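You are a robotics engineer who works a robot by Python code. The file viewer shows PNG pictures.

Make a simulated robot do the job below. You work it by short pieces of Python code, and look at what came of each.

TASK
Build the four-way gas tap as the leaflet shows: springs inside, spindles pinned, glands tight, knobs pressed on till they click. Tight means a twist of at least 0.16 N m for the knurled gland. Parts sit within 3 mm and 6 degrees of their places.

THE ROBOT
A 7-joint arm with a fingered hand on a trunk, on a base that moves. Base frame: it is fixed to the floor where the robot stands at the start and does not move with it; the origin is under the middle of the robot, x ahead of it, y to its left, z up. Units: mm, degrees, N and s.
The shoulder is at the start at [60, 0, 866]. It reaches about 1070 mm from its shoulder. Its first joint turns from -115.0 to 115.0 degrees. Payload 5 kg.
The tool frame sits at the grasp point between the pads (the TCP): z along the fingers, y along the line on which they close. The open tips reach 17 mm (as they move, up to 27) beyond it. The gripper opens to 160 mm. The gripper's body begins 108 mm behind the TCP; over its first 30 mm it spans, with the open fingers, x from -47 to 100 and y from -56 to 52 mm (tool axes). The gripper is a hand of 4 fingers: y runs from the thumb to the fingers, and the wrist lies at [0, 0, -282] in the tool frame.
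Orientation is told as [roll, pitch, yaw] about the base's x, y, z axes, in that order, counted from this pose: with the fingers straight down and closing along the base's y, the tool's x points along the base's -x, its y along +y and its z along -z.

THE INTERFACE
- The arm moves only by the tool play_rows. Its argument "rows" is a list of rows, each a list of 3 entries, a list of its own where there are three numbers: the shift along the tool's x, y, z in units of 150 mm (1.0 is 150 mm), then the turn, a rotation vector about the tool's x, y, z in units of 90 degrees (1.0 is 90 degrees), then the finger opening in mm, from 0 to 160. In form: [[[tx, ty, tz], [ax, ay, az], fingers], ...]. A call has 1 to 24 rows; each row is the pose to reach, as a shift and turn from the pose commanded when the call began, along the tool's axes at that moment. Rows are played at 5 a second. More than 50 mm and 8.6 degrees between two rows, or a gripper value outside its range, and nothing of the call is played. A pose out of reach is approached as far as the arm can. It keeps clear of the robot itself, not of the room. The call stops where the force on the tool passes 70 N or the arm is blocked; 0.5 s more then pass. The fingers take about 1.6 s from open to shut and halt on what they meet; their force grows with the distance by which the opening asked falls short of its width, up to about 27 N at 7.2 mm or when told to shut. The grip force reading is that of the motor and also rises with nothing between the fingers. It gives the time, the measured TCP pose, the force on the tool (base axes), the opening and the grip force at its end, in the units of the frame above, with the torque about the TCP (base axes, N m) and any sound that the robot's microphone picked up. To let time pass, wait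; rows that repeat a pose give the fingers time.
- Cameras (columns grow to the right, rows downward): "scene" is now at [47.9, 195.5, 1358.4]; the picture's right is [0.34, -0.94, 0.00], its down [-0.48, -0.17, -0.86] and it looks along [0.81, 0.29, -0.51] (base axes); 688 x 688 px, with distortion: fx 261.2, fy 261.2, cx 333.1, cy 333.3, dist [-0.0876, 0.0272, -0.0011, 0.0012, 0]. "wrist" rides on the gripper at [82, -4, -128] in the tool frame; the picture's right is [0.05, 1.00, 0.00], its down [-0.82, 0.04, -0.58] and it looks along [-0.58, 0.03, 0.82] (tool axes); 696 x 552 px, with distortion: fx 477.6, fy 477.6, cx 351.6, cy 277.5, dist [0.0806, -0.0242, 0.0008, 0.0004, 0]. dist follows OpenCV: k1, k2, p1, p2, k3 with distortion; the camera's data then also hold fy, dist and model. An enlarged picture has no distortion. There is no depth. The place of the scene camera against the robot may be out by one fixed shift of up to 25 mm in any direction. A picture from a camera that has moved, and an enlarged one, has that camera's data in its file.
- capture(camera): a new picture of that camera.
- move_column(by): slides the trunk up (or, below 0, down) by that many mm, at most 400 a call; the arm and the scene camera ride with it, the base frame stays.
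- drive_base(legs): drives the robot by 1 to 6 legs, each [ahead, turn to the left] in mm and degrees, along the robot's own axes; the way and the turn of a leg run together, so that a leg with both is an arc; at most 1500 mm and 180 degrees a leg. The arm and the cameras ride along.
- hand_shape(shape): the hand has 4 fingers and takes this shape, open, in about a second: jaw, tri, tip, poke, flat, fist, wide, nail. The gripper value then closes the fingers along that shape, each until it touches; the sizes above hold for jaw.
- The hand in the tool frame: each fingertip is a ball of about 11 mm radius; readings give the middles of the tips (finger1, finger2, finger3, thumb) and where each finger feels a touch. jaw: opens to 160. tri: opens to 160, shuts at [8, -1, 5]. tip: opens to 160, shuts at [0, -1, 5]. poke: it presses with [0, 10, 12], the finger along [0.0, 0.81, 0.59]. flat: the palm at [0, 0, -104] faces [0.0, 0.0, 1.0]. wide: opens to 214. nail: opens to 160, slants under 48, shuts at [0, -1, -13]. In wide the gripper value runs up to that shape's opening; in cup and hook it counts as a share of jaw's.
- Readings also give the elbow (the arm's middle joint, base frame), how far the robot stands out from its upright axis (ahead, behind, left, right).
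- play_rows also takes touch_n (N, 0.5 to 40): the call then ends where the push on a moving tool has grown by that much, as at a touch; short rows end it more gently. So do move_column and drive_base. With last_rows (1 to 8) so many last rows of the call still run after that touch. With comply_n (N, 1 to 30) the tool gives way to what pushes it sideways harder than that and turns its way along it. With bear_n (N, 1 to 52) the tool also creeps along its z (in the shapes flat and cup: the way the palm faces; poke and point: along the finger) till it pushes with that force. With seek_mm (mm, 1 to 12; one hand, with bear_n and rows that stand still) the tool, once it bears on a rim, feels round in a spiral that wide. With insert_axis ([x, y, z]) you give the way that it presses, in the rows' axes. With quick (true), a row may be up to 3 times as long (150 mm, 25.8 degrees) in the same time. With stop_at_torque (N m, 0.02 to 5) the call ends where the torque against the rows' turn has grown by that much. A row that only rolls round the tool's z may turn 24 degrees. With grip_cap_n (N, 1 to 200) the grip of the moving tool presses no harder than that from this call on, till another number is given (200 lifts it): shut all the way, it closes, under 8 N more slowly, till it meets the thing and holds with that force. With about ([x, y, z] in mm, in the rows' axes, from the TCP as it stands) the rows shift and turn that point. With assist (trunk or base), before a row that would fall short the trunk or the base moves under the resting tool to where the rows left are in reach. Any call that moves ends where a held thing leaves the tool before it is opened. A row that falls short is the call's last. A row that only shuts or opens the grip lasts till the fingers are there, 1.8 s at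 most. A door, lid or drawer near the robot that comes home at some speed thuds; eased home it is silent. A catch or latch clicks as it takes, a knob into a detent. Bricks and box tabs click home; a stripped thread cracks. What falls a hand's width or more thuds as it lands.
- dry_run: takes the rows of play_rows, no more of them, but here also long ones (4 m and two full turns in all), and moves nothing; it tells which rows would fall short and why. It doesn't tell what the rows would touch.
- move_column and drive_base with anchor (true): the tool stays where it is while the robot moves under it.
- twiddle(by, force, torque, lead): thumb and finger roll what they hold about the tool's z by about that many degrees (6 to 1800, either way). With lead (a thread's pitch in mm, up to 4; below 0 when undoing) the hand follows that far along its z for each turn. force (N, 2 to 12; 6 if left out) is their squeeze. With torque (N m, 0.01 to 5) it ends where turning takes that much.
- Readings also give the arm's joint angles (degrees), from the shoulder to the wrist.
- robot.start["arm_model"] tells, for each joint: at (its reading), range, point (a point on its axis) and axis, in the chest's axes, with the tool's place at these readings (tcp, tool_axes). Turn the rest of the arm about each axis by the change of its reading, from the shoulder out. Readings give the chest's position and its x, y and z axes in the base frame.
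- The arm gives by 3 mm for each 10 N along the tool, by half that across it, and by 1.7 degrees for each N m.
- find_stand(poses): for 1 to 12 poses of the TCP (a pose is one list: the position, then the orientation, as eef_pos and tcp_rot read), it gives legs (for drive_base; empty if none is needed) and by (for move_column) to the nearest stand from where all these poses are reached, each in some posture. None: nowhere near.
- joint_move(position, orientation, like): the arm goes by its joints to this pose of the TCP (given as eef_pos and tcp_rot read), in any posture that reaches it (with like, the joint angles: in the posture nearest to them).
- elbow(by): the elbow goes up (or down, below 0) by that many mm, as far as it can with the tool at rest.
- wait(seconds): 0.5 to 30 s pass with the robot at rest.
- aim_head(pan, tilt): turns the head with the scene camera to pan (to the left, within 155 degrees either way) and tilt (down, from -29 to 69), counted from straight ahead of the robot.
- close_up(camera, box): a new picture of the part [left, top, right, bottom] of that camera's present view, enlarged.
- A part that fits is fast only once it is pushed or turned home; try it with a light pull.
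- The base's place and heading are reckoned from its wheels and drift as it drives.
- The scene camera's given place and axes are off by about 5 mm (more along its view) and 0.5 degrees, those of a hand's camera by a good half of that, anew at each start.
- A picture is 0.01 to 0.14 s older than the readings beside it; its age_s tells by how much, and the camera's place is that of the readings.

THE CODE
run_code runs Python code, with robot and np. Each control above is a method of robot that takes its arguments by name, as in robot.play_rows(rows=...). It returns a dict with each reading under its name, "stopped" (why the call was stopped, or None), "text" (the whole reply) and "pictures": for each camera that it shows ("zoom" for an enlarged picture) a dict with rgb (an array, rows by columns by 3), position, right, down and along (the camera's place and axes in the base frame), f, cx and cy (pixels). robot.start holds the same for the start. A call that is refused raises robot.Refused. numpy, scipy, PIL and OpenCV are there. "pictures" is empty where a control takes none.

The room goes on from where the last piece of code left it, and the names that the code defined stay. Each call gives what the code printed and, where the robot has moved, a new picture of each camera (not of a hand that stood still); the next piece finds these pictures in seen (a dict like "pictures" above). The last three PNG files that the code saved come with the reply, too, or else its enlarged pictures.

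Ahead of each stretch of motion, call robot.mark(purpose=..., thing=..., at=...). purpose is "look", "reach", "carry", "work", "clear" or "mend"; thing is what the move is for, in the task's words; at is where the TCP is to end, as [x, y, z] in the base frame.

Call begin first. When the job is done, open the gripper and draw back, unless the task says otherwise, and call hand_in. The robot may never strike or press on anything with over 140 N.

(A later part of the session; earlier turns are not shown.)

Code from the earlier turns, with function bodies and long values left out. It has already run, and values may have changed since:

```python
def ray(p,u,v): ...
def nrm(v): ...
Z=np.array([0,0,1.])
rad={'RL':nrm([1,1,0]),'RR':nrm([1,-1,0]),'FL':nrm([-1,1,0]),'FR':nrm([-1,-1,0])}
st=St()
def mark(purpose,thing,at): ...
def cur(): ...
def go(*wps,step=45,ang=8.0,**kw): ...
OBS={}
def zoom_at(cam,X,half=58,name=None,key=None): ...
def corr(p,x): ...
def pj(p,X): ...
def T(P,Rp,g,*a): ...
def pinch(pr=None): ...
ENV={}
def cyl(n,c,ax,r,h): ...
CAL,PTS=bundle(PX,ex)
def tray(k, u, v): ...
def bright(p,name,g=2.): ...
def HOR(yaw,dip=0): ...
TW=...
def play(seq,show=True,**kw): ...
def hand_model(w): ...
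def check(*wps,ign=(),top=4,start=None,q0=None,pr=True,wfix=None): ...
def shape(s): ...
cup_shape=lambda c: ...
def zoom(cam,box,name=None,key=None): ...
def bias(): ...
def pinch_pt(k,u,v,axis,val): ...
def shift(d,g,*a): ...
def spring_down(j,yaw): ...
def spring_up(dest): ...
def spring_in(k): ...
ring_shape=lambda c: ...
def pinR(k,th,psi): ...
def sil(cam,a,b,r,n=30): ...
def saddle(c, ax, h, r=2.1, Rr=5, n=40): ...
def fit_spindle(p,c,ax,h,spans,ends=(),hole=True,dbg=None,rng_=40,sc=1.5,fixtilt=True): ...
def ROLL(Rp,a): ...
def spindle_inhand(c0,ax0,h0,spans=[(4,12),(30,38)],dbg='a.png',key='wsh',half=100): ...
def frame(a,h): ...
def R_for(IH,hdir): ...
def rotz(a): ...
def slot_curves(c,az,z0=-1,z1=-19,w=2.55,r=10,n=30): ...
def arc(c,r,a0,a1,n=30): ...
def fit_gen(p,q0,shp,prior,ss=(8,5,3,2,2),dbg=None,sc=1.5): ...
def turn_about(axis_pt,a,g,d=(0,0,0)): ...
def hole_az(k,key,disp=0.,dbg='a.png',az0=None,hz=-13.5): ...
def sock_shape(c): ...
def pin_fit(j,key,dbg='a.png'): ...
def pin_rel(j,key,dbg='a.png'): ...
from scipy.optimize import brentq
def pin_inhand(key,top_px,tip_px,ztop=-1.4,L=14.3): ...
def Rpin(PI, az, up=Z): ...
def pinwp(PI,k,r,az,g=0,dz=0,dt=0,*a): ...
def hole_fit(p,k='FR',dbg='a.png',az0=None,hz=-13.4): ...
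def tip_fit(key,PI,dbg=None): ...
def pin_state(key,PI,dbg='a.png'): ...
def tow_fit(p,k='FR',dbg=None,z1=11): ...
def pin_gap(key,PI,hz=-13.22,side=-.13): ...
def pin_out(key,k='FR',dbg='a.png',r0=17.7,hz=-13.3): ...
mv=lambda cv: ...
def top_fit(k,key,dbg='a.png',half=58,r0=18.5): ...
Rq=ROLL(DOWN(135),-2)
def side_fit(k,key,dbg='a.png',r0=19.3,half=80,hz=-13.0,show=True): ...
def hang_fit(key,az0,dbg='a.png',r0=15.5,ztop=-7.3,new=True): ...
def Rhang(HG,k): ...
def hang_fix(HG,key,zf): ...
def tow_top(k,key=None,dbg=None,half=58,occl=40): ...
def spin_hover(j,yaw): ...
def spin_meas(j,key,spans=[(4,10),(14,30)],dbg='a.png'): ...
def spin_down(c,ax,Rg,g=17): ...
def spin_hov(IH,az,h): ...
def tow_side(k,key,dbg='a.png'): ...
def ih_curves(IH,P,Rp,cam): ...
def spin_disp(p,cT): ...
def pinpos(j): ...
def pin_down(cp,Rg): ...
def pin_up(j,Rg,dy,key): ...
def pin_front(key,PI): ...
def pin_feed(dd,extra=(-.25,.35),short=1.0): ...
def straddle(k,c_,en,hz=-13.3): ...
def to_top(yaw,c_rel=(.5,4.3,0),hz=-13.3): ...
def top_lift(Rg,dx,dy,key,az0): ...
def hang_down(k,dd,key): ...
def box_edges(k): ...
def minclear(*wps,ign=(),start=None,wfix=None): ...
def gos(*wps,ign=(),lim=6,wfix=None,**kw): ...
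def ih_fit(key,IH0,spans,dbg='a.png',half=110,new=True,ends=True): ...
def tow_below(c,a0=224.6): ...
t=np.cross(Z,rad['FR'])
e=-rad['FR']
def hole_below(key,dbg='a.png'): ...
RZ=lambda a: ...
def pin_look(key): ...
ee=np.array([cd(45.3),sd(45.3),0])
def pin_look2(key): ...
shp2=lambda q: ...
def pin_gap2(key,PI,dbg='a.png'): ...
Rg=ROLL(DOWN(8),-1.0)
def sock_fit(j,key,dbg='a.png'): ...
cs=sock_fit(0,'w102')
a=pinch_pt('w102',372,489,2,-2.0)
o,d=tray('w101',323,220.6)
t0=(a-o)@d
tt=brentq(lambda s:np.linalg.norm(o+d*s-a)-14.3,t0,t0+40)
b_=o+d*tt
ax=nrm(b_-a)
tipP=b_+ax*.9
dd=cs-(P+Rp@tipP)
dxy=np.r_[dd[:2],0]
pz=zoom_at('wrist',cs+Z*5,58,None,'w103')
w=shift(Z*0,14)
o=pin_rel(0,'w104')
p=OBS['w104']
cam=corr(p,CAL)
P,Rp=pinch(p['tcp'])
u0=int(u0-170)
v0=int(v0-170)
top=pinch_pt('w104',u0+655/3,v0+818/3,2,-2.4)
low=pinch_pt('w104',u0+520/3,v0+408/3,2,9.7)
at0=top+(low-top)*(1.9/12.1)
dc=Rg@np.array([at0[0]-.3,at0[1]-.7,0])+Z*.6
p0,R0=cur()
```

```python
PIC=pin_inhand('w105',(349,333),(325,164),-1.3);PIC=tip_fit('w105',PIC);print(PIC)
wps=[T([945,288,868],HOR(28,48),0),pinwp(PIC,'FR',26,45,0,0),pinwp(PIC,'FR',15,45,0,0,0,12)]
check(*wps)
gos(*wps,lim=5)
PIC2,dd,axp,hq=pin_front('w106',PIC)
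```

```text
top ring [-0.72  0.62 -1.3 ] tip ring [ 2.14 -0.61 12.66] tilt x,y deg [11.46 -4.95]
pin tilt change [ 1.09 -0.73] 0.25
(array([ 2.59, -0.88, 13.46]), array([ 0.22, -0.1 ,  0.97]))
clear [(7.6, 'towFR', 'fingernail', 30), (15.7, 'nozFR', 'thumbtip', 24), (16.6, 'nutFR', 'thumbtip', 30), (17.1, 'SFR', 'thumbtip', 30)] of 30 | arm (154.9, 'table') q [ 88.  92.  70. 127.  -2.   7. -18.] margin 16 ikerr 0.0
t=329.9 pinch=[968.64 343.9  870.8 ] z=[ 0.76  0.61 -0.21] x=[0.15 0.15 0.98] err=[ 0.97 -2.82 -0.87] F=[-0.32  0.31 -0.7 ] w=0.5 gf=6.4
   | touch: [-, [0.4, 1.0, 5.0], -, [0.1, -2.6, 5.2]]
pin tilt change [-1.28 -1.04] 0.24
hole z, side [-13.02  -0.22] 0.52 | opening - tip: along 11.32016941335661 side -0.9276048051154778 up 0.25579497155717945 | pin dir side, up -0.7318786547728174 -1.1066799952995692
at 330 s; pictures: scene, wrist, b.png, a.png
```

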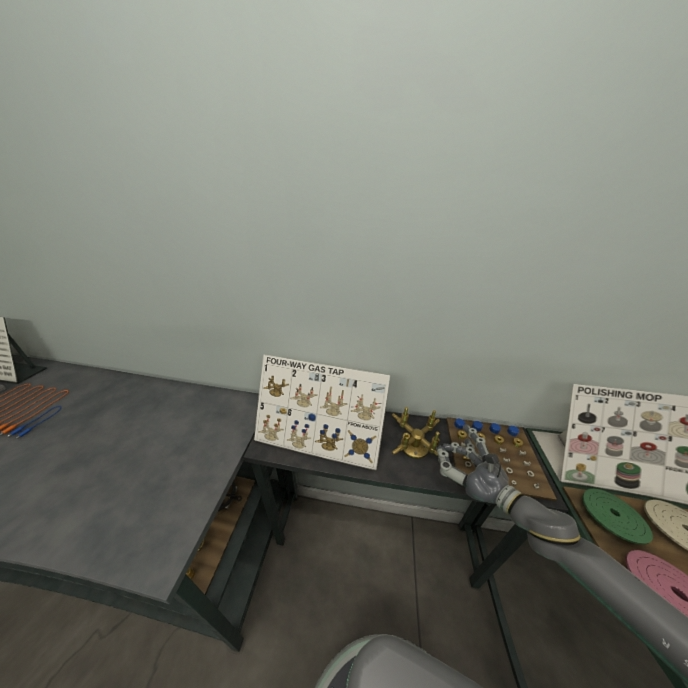

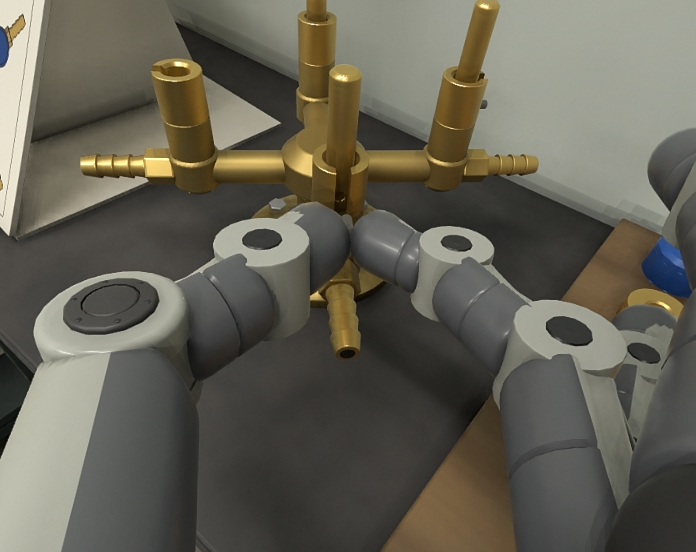

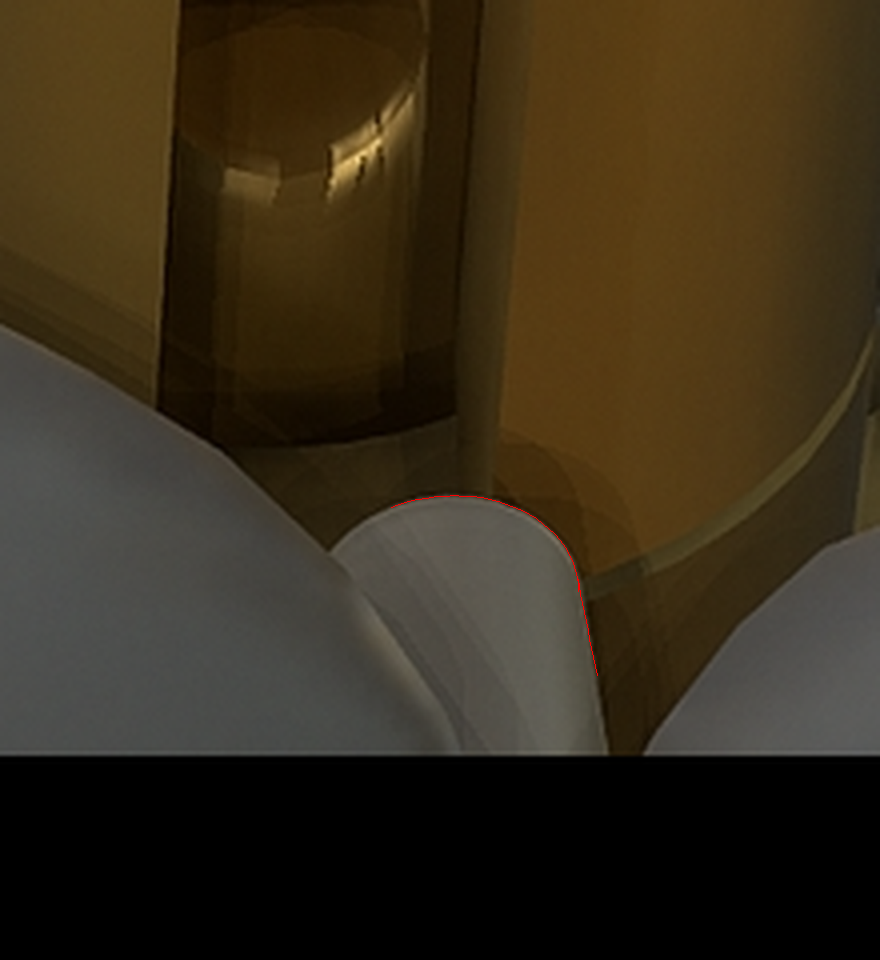

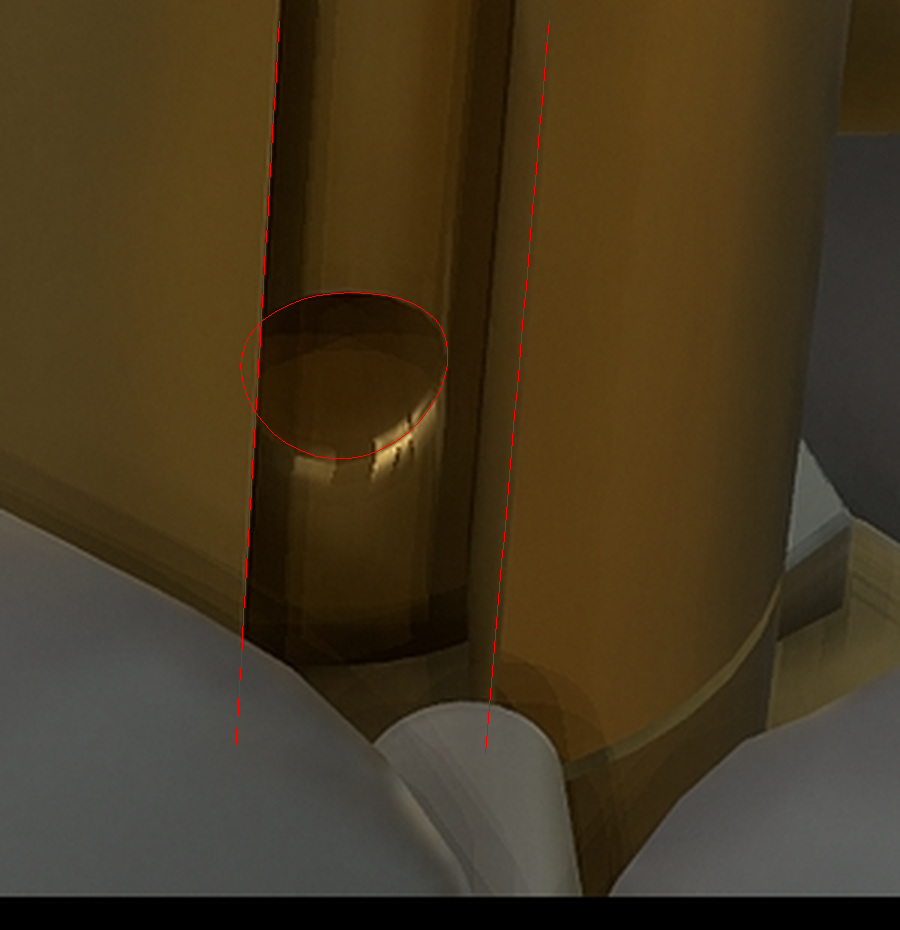

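```python
import inspect
PIC3,dd,ax_,hq=pin_front('w107',PIC2)
print(dd, pinch(), ENV.keys())
```

```text
pin tilt change [0. 0.] 0.24
hole z, side [-13.02  -0.22] 0.55 | opening - tip: along 11.310691393455455 side -0.9335643330735569 up 0.2588223280946522 | pin dir side, up -0.7272651674295659 -1.1034240300944298
[7.34 8.66 0.26] (array([968.64, 343.9 , 870.8 ]), array([[ 0.15,  0.63,  0.76],
       [ 0.15, -0.78,  0.61],
       [ 0.98,  0.02, -0.21]])) dict_keys(['wall', 'table', 'green', 'leg', 'leaflet', 'mop', 'towFL', 'towbFL', 'nozFL', 'nutFL', 'armFL', 'towFR', 'towbFR', 'nozFR', 'nutFR', 'armFR', 'towRL', 'towbRL', 'nozRL', 'nutRL', 'armRL', 'towRR', 'towbRR', 'nozRR', 'nutRR', 'armRR', 'hub', 'foot', 'board', 'sock0', 'cup0', 'crA0', 'crB0', 'gl0', 'knob0', 'sock1', 'cup1', 'crA1', 'crB1', 'gl1', 'knob1', 'sock2', 'cup2', 'crA2', 'crB2', 'gl2', 'knob2', 'pin3', 'sock3', 'cup3', 'crA3', 'crB3', 'gl3', 'knob3', 'fallen', 'floor', 'greenboard', 'discG', 'discP', 'greenrest', 'SRL', 'pinRL', 'SRR', 'pinRR', 'SFR'])
at 330 s; pictures: b.png, a.png
```

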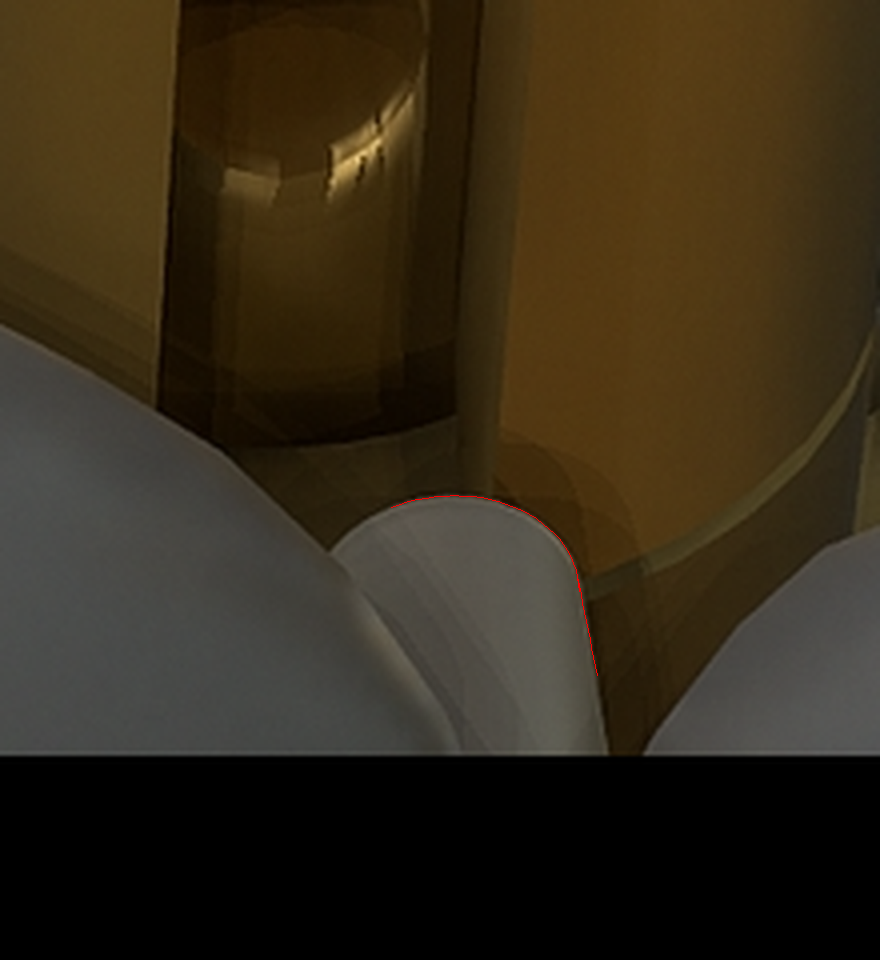

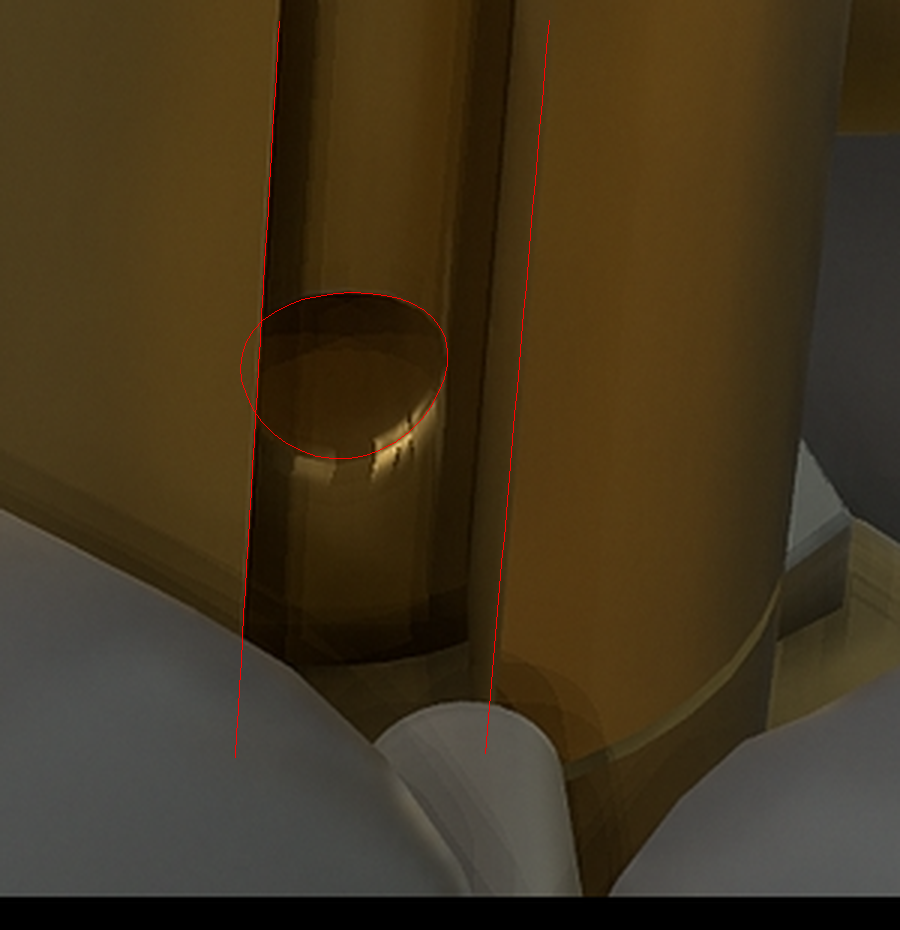

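```python
mark('carry','pin',cur()[0]+e*10.3)
r=pin_feed(dd,extra=(0,0),short=1.0)
PIC4,dd=pin_gap2('w108',PIC3)
pin_look2('w108b')
```

```text
t=331.4 pinch=[974.36 353.16 872.24] z=[ 0.76  0.61 -0.21] x=[0.15 0.15 0.98] err=[ 0.05 -1.51  0.3 ] F=[ 0.19  0.25 -0.3 ] w=0.5 gf=6.1
   | touch: [-, [0.0, 0.7, 4.6], -, [-0.1, -3.4, 5.3]]
pin tilt change [-0.03  0.15] 0.24
hole [-13.46  -0.48] along 1.3529545045342388 side 0.081613354496517 up 0.11094614877299591 pinch r 19.667794727085333
crop origin 255 199 scale 4
at 331 s; pictures: scene, wrist, c.png, a.png, b.png
```

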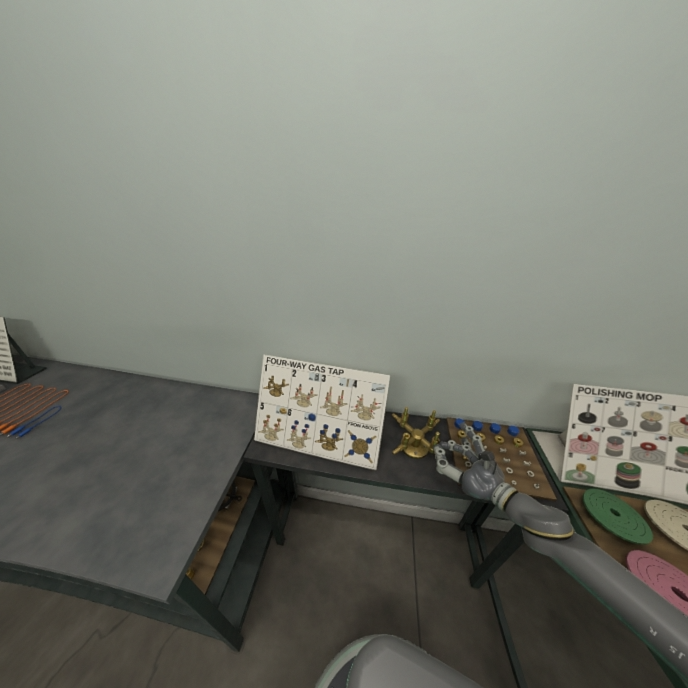

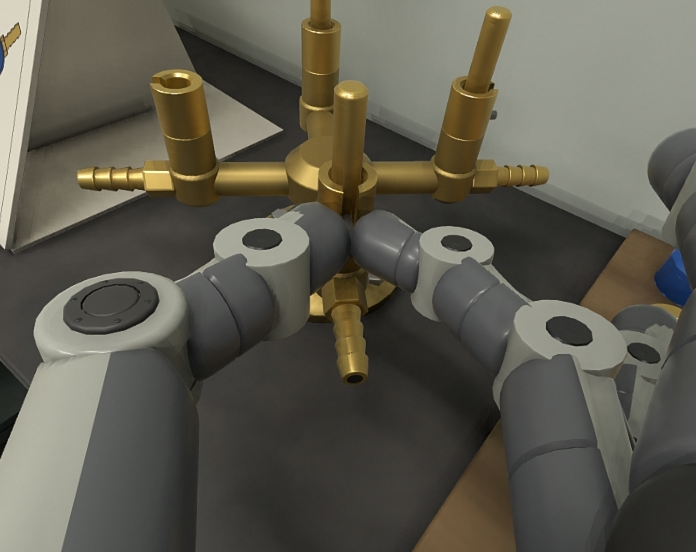

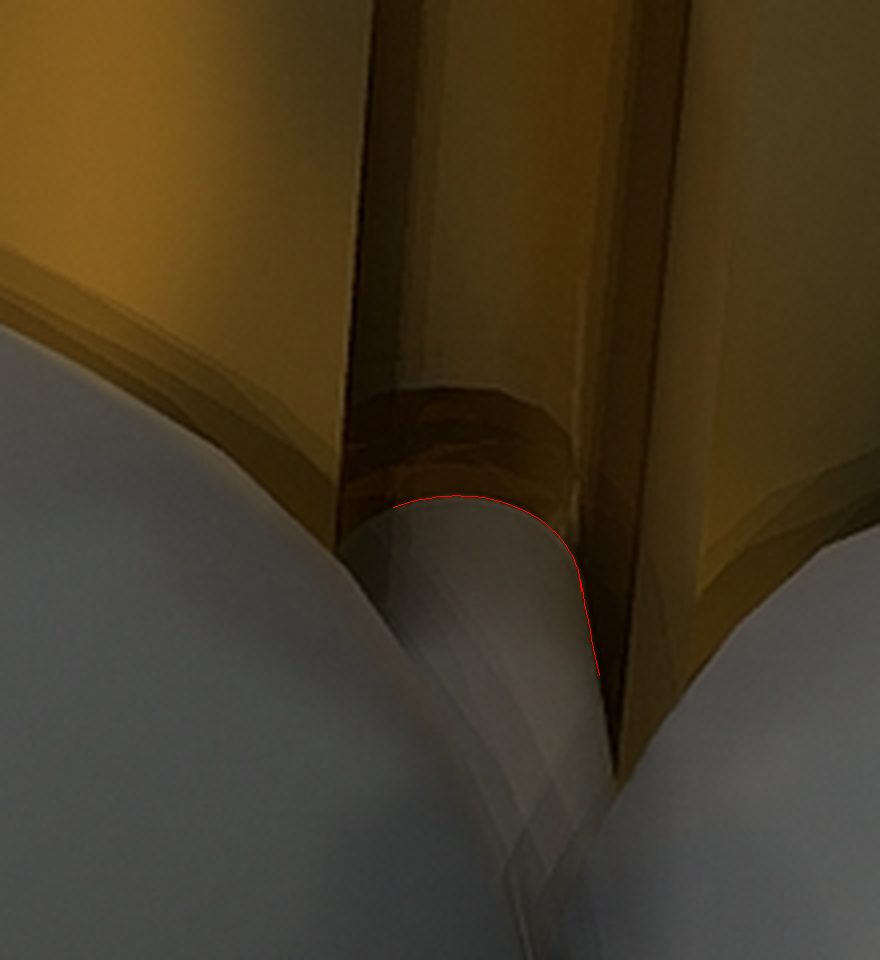

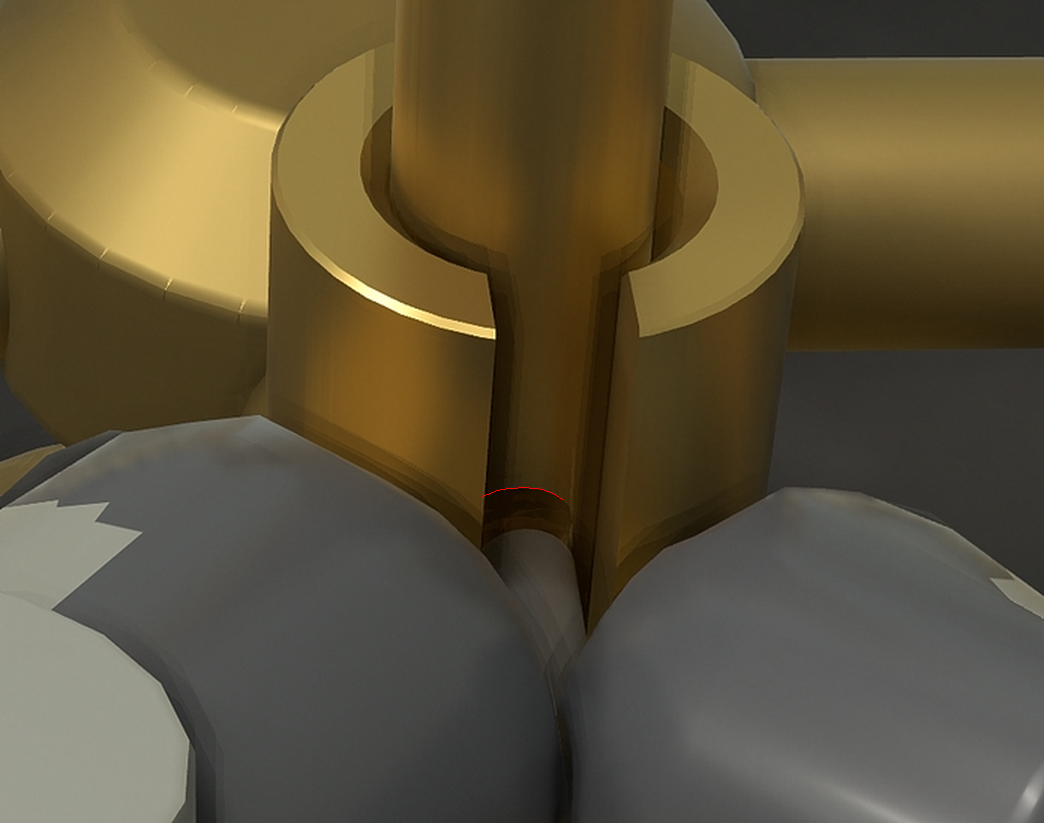

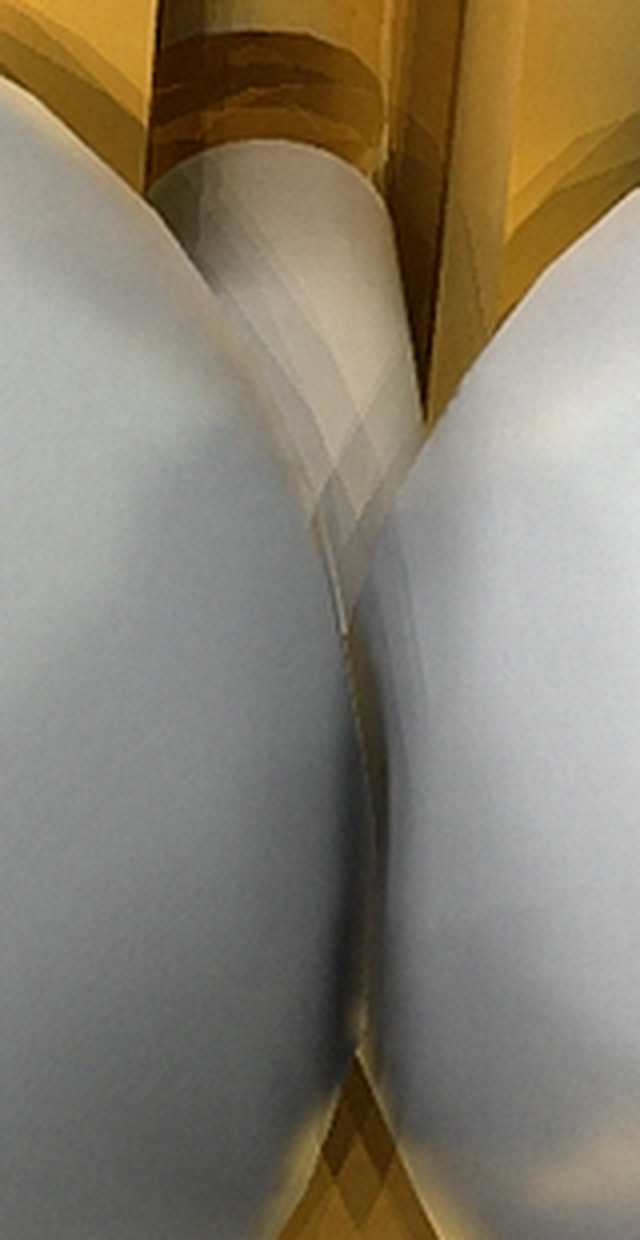

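```python
print(ee,e)
mark('work','pin into the spindle',cur()[0]+e*6)
r=go(shift(e*6+Z*0.1,0,1.0),touch_n=3.5)
PIC5,dd=pin_gap2('w109',PIC4)
pin_look2('w109b')
```

```text
[0.7  0.71 0.  ] [ 0.71  0.71 -0.  ]
t=333.3 pinch=[976.71 355.25 872.13] z=[ 0.76  0.61 -0.21] x=[0.15 0.15 0.98] err=[-1.83 -3.67  0.1 ] F=[-0.47 -0.16  0.1 ] w=0.6 gf=6.2
   | touch: [-, [0.7, 1.6, 5.9], -, [0.0, -2.8, 5.5]]
   | stopped in row 7: the force on the tool changed by as much as was asked; the commanded pose now lies on the row's line, as far along as the tool got
pin tilt change [-1.76  1.55] 0.56
hole [-13.16   0.22] along -1.6308550014320808 side -0.11090126839419796 up 0.10617887808871274 pinch r 16.666302103507405
crop origin 255 199 scale 4
at 333 s; pictures: scene, wrist, c.png, a.png, b.png
```

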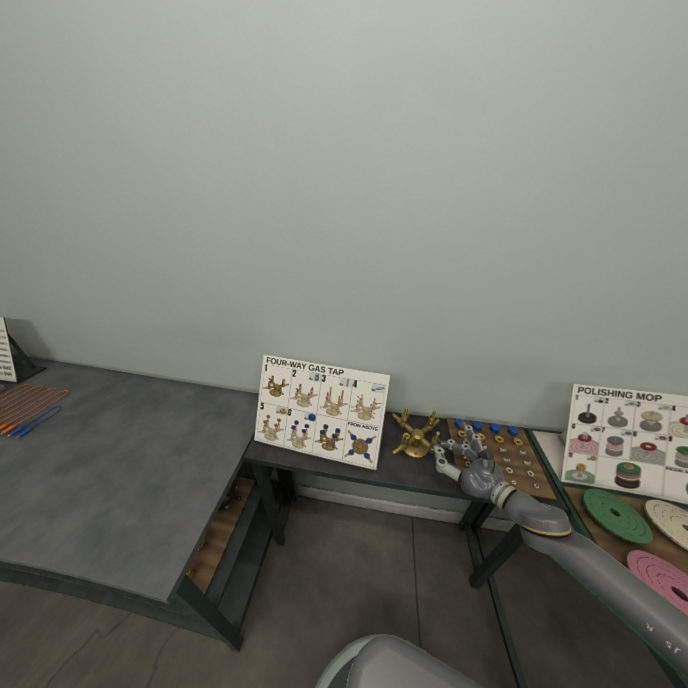

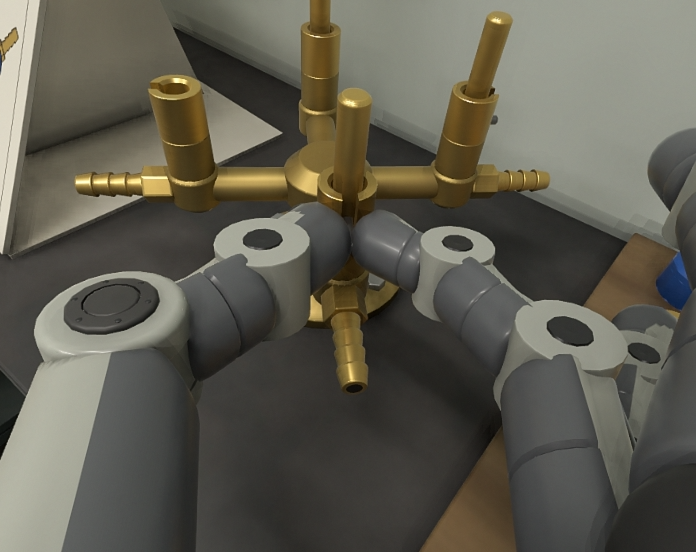

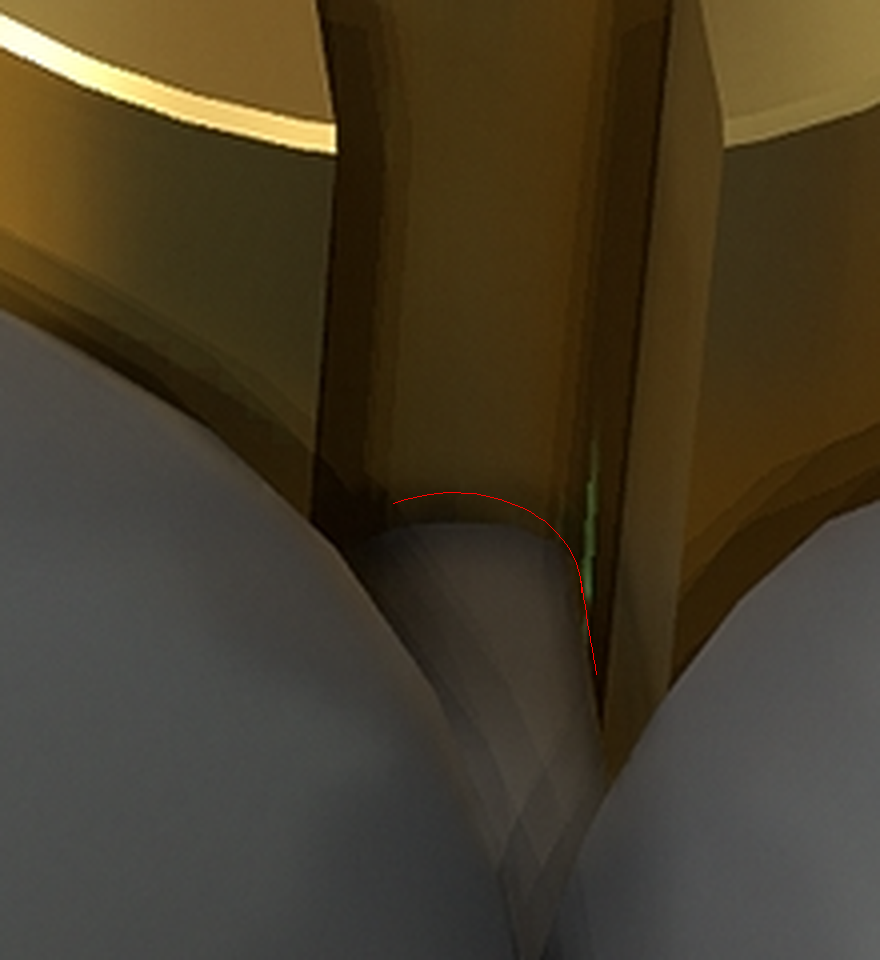

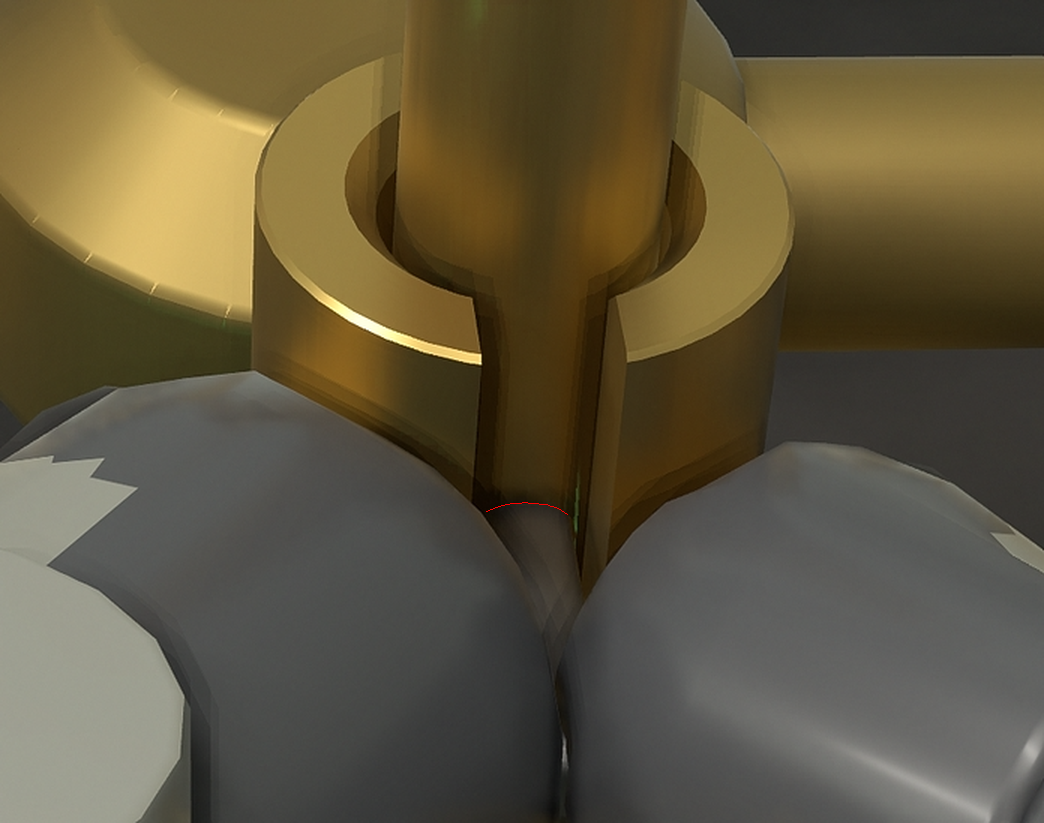

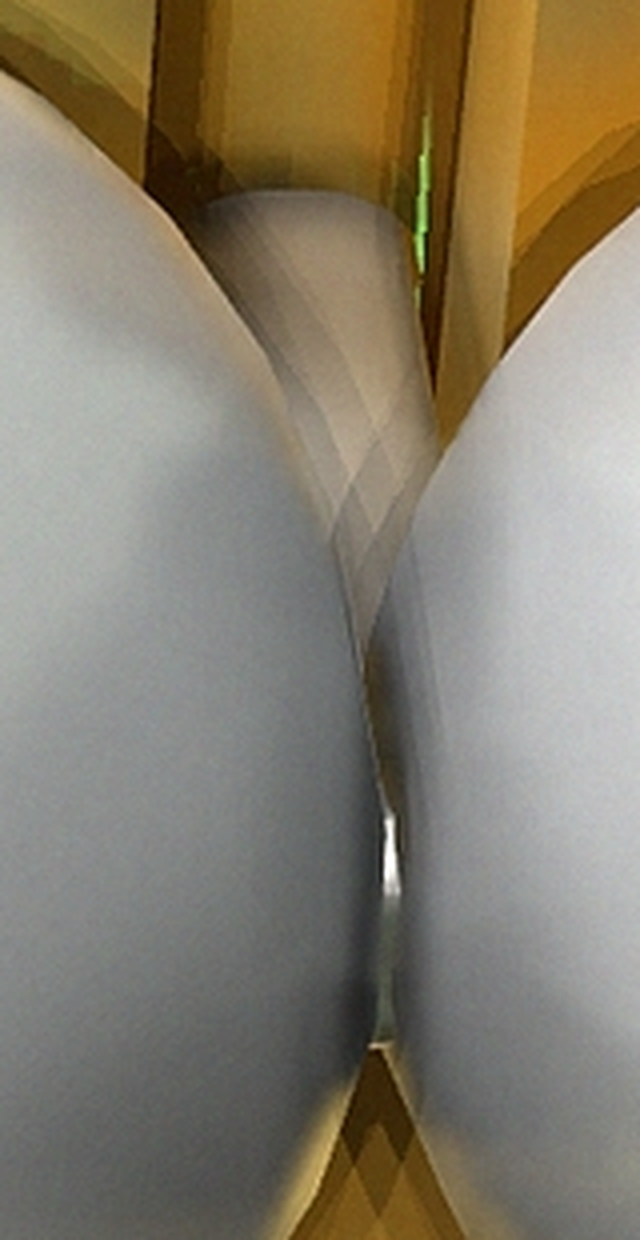

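```python
r=go(shift(e*2.0,0,1.0))
PIC6,dd=pin_gap2('w110',PIC4)
pin_look2('w110b')
```

```text
t=333.9 pinch=[976.5  355.26 872.15] z=[ 0.76  0.61 -0.21] x=[0.15 0.15 0.98] err=[-0.85 -2.44  0.19] F=[-2.12 -3.31 -0.4 ] w=0.6 gf=6.1
   | touch: [-, [1.1, 3.1, 8.4], -, [0.0, -3.4, 5.7]]
pin tilt change [-1.59  1.75] 0.43
hole [-13.16   0.22] along -2.068639950492173 side -0.13791981011850424 up 0.08933321300787611 pinch r 16.226401641323317
crop origin 255 199 scale 4
at 334 s; pictures: scene, wrist, c.png, a.png, b.png
```

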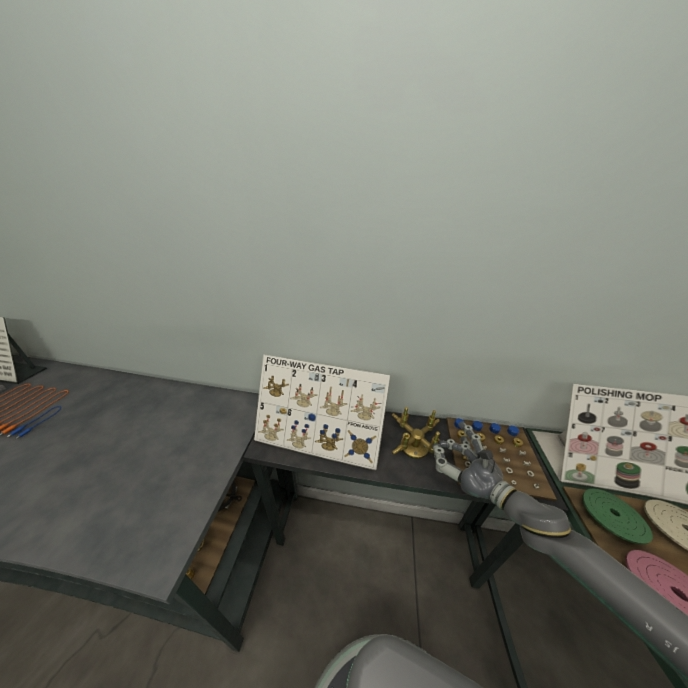

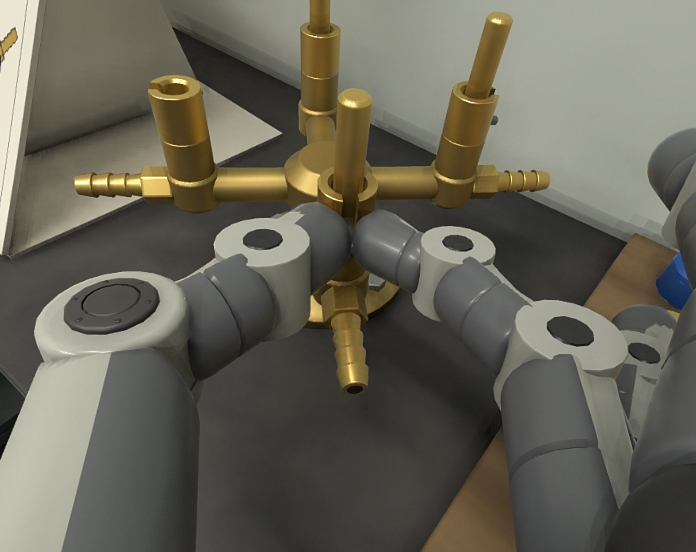

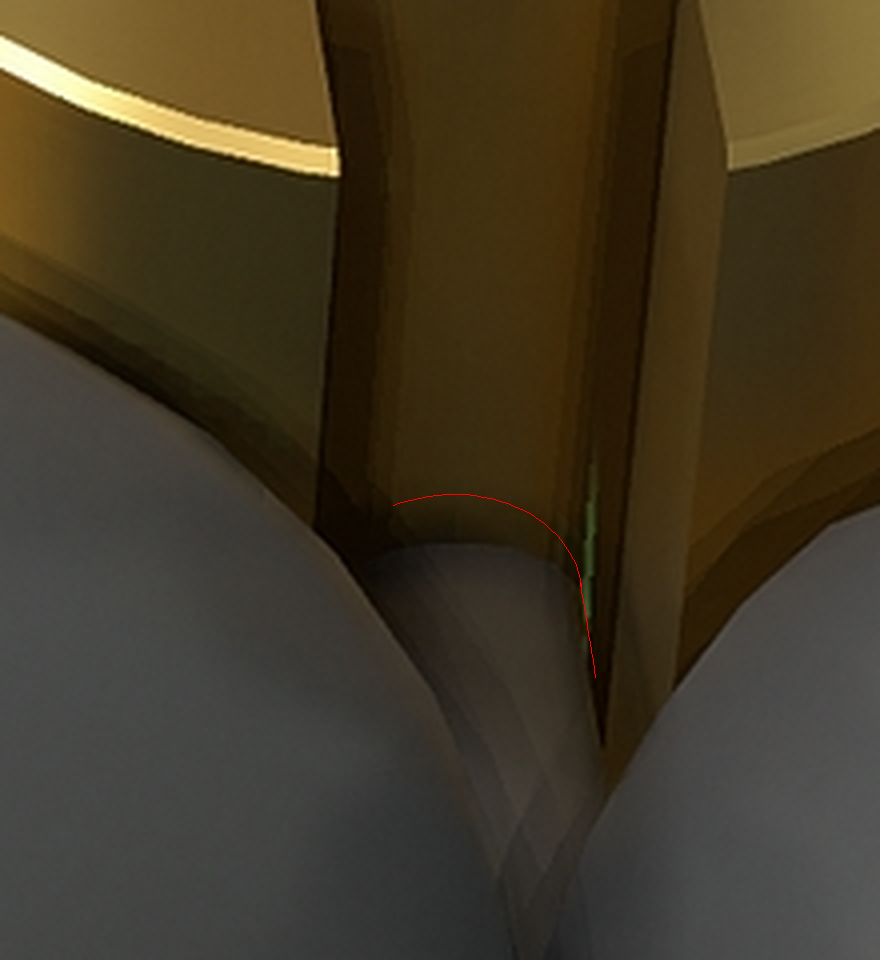

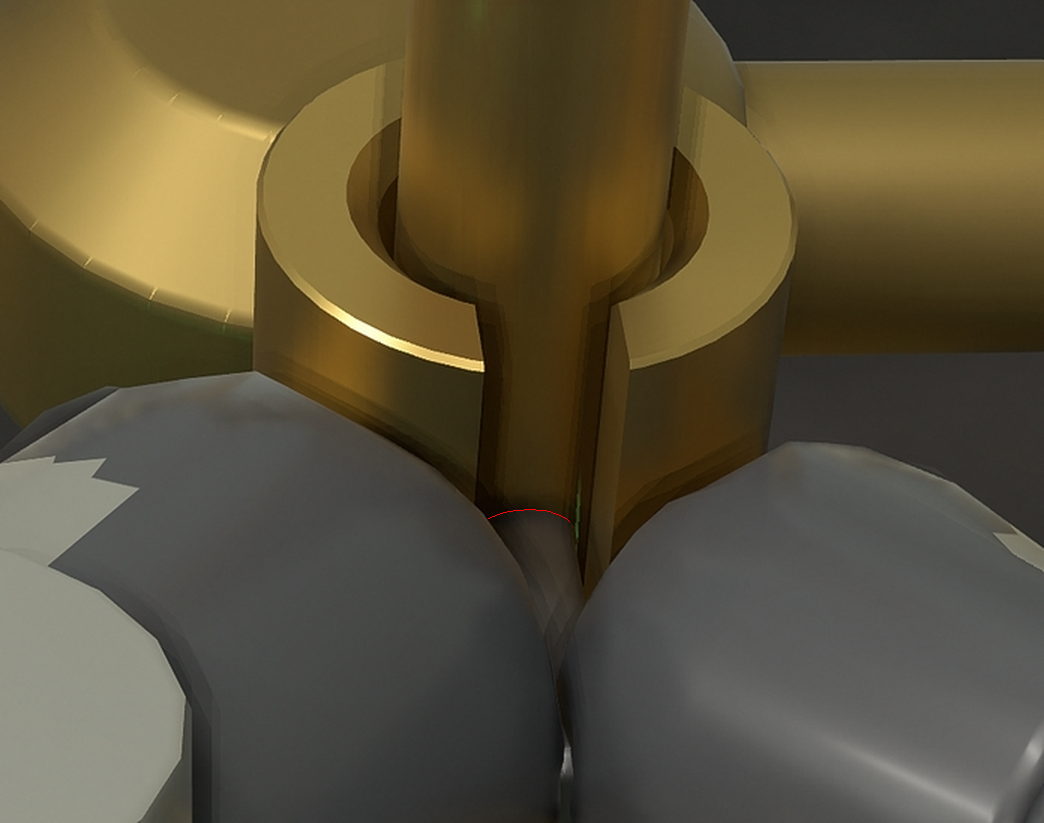

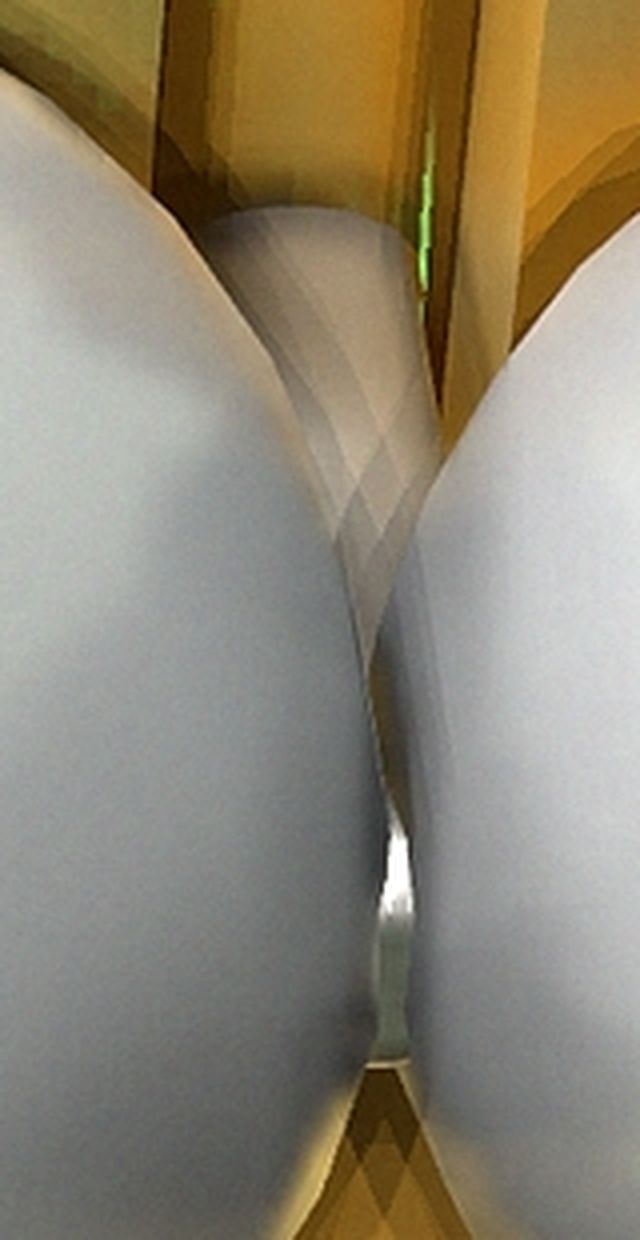

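```python
p=OBS['w110b'];cam=corr(p,CAL);c_,e_=tow_fit(p,z1=7)
for (a,b_,dz) in [(388,1065,-1.15),(398,905,1.15),(398,830,2)]:
    u,v=255+a/4,199+b_/4
    o,d=ray(cam,u,v);s=(c_[2]-13.3+dz-o[2])/d[2];X=o+s*d;print((X-c_)@rad['FR'],(X-c_)@t)
```

```text
18.616205041328925 0.20169249861494612
17.846531101645667 0.2597329357172935
17.2618837810155 0.26595837082274715
at 334 s; pictures: none, as the robot has not moved
```

```python
ENV['pinFR']
```

```text
Traceback (most recent call last):
  File "code196", line 2, in <module>
    ENV['pinFR']
    ~~~^^^^^^^^^
KeyError: 'pinFR'
at 334 s; pictures: none, as the robot has not moved
```

```python
print(ENV['pinRR'],ENV['SFR'])
cyl('pinFR',TW['FR']+Z*-13.3+rad['FR']*12,rad['FR'],2,7)
print(ENV['pinFR'])
st.idle=125
P0,R0=pinch(cur())
w0=shift(0*e,9);w1=shift(-e*14,9,7)
wps=[w1,T([960,342,925],HOR(60,35),25),T([976,356,945],HOR(98,70),42),T(TW['FR']+rad['FR']*5+Z*43.5,Rq,42)]
check(*wps,ign=())
check(*wps[1:],start=w1[:2])
```

```text
(<function d_cyl at 0x7f69fe176b60>, array([1075.9 ,  366.65,  871.3 ]), array([ 0.71, -0.71,  0.  ]), 2, 13.5) (<function d_cyl at 0x7f69fe176b60>, array([988.3, 366.7, 884.6]), array([0., 0., 1.]), 5, 29.5)
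(<function d_cyl at 0x7f69fe176b60>, array([979.81, 358.21, 871.3 ]), array([-0.71, -0.71,  0.  ]), 2, 7)
clear [(2.1, 'pinFR', 'fingertip', 0), (5.0, 'towFR', 'fingernail', 0), (13.8, 'SFR', 'fingertip', 0), (16.7, 'towbFR', 'thumbtip', 0)] of 44 | arm (137.9, 'wall') q [ 37.  40.  58.  95. -53.  75. -41.] margin 20 ikerr 0.0
clear [(13.0, 'pinFR', 'fingertip', 0), (15.1, 'towFR', 'fingernail', 2), (16.0, 'SFR', 'fingertip', 41), (27.1, 'nutFR', 'thumbtip', 0)] of 42 | arm (137.7, 'wall') q [ 36.  39.  58.  97. -55.  73. -43.] margin 20 ikerr 0.0
at 334 s; pictures: none, as the robot has not moved
```

```python
cyl('pinFR',TW['FR']+Z*-13.3,rad['FR'],2,19)
mark('clear','pin',w1[0])
r=go(w0,w1)
pz=zoom_at('wrist',TW['FR']-[0,0,9],58,'b.png','w111')
mark('reach','pin, to press it home',TW['FR']+rad['FR']*5+Z*43.5)
r=go(*wps[1:])
c_,x_,en=side_fit('FR','w112',half=70,hz=-13.3)
```

```text
t=336.0 pinch=[967.61 347.74 872.65] z=[ 0.76  0.61 -0.21] x=[0.15 0.15 0.98] err=[ 0.17 -0.07  0.68] F=[0.44 0.07 0.4 ] w=7.6 gf=0.1
t=339.9 pinch=[985.52 362.67 928.88] z=[ 0.03  0.03 -1.  ] x=[-0.71  0.71  0.  ] err=[ 0.75 -0.51  0.78] F=[-0.34 -0.41  0.2 ] w=41.1 gf=0.0
tower [ 0.95  0.12 -1.43] 0.47 pin r, az [19.97  1.55] 0.22 | end in pinch frame [ -0.3  -16.63  58.41] tower axis in pinch frame [ 0.28  3.31 59.18]
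at 340 s; pictures: scene, wrist, b.png, a.png
```

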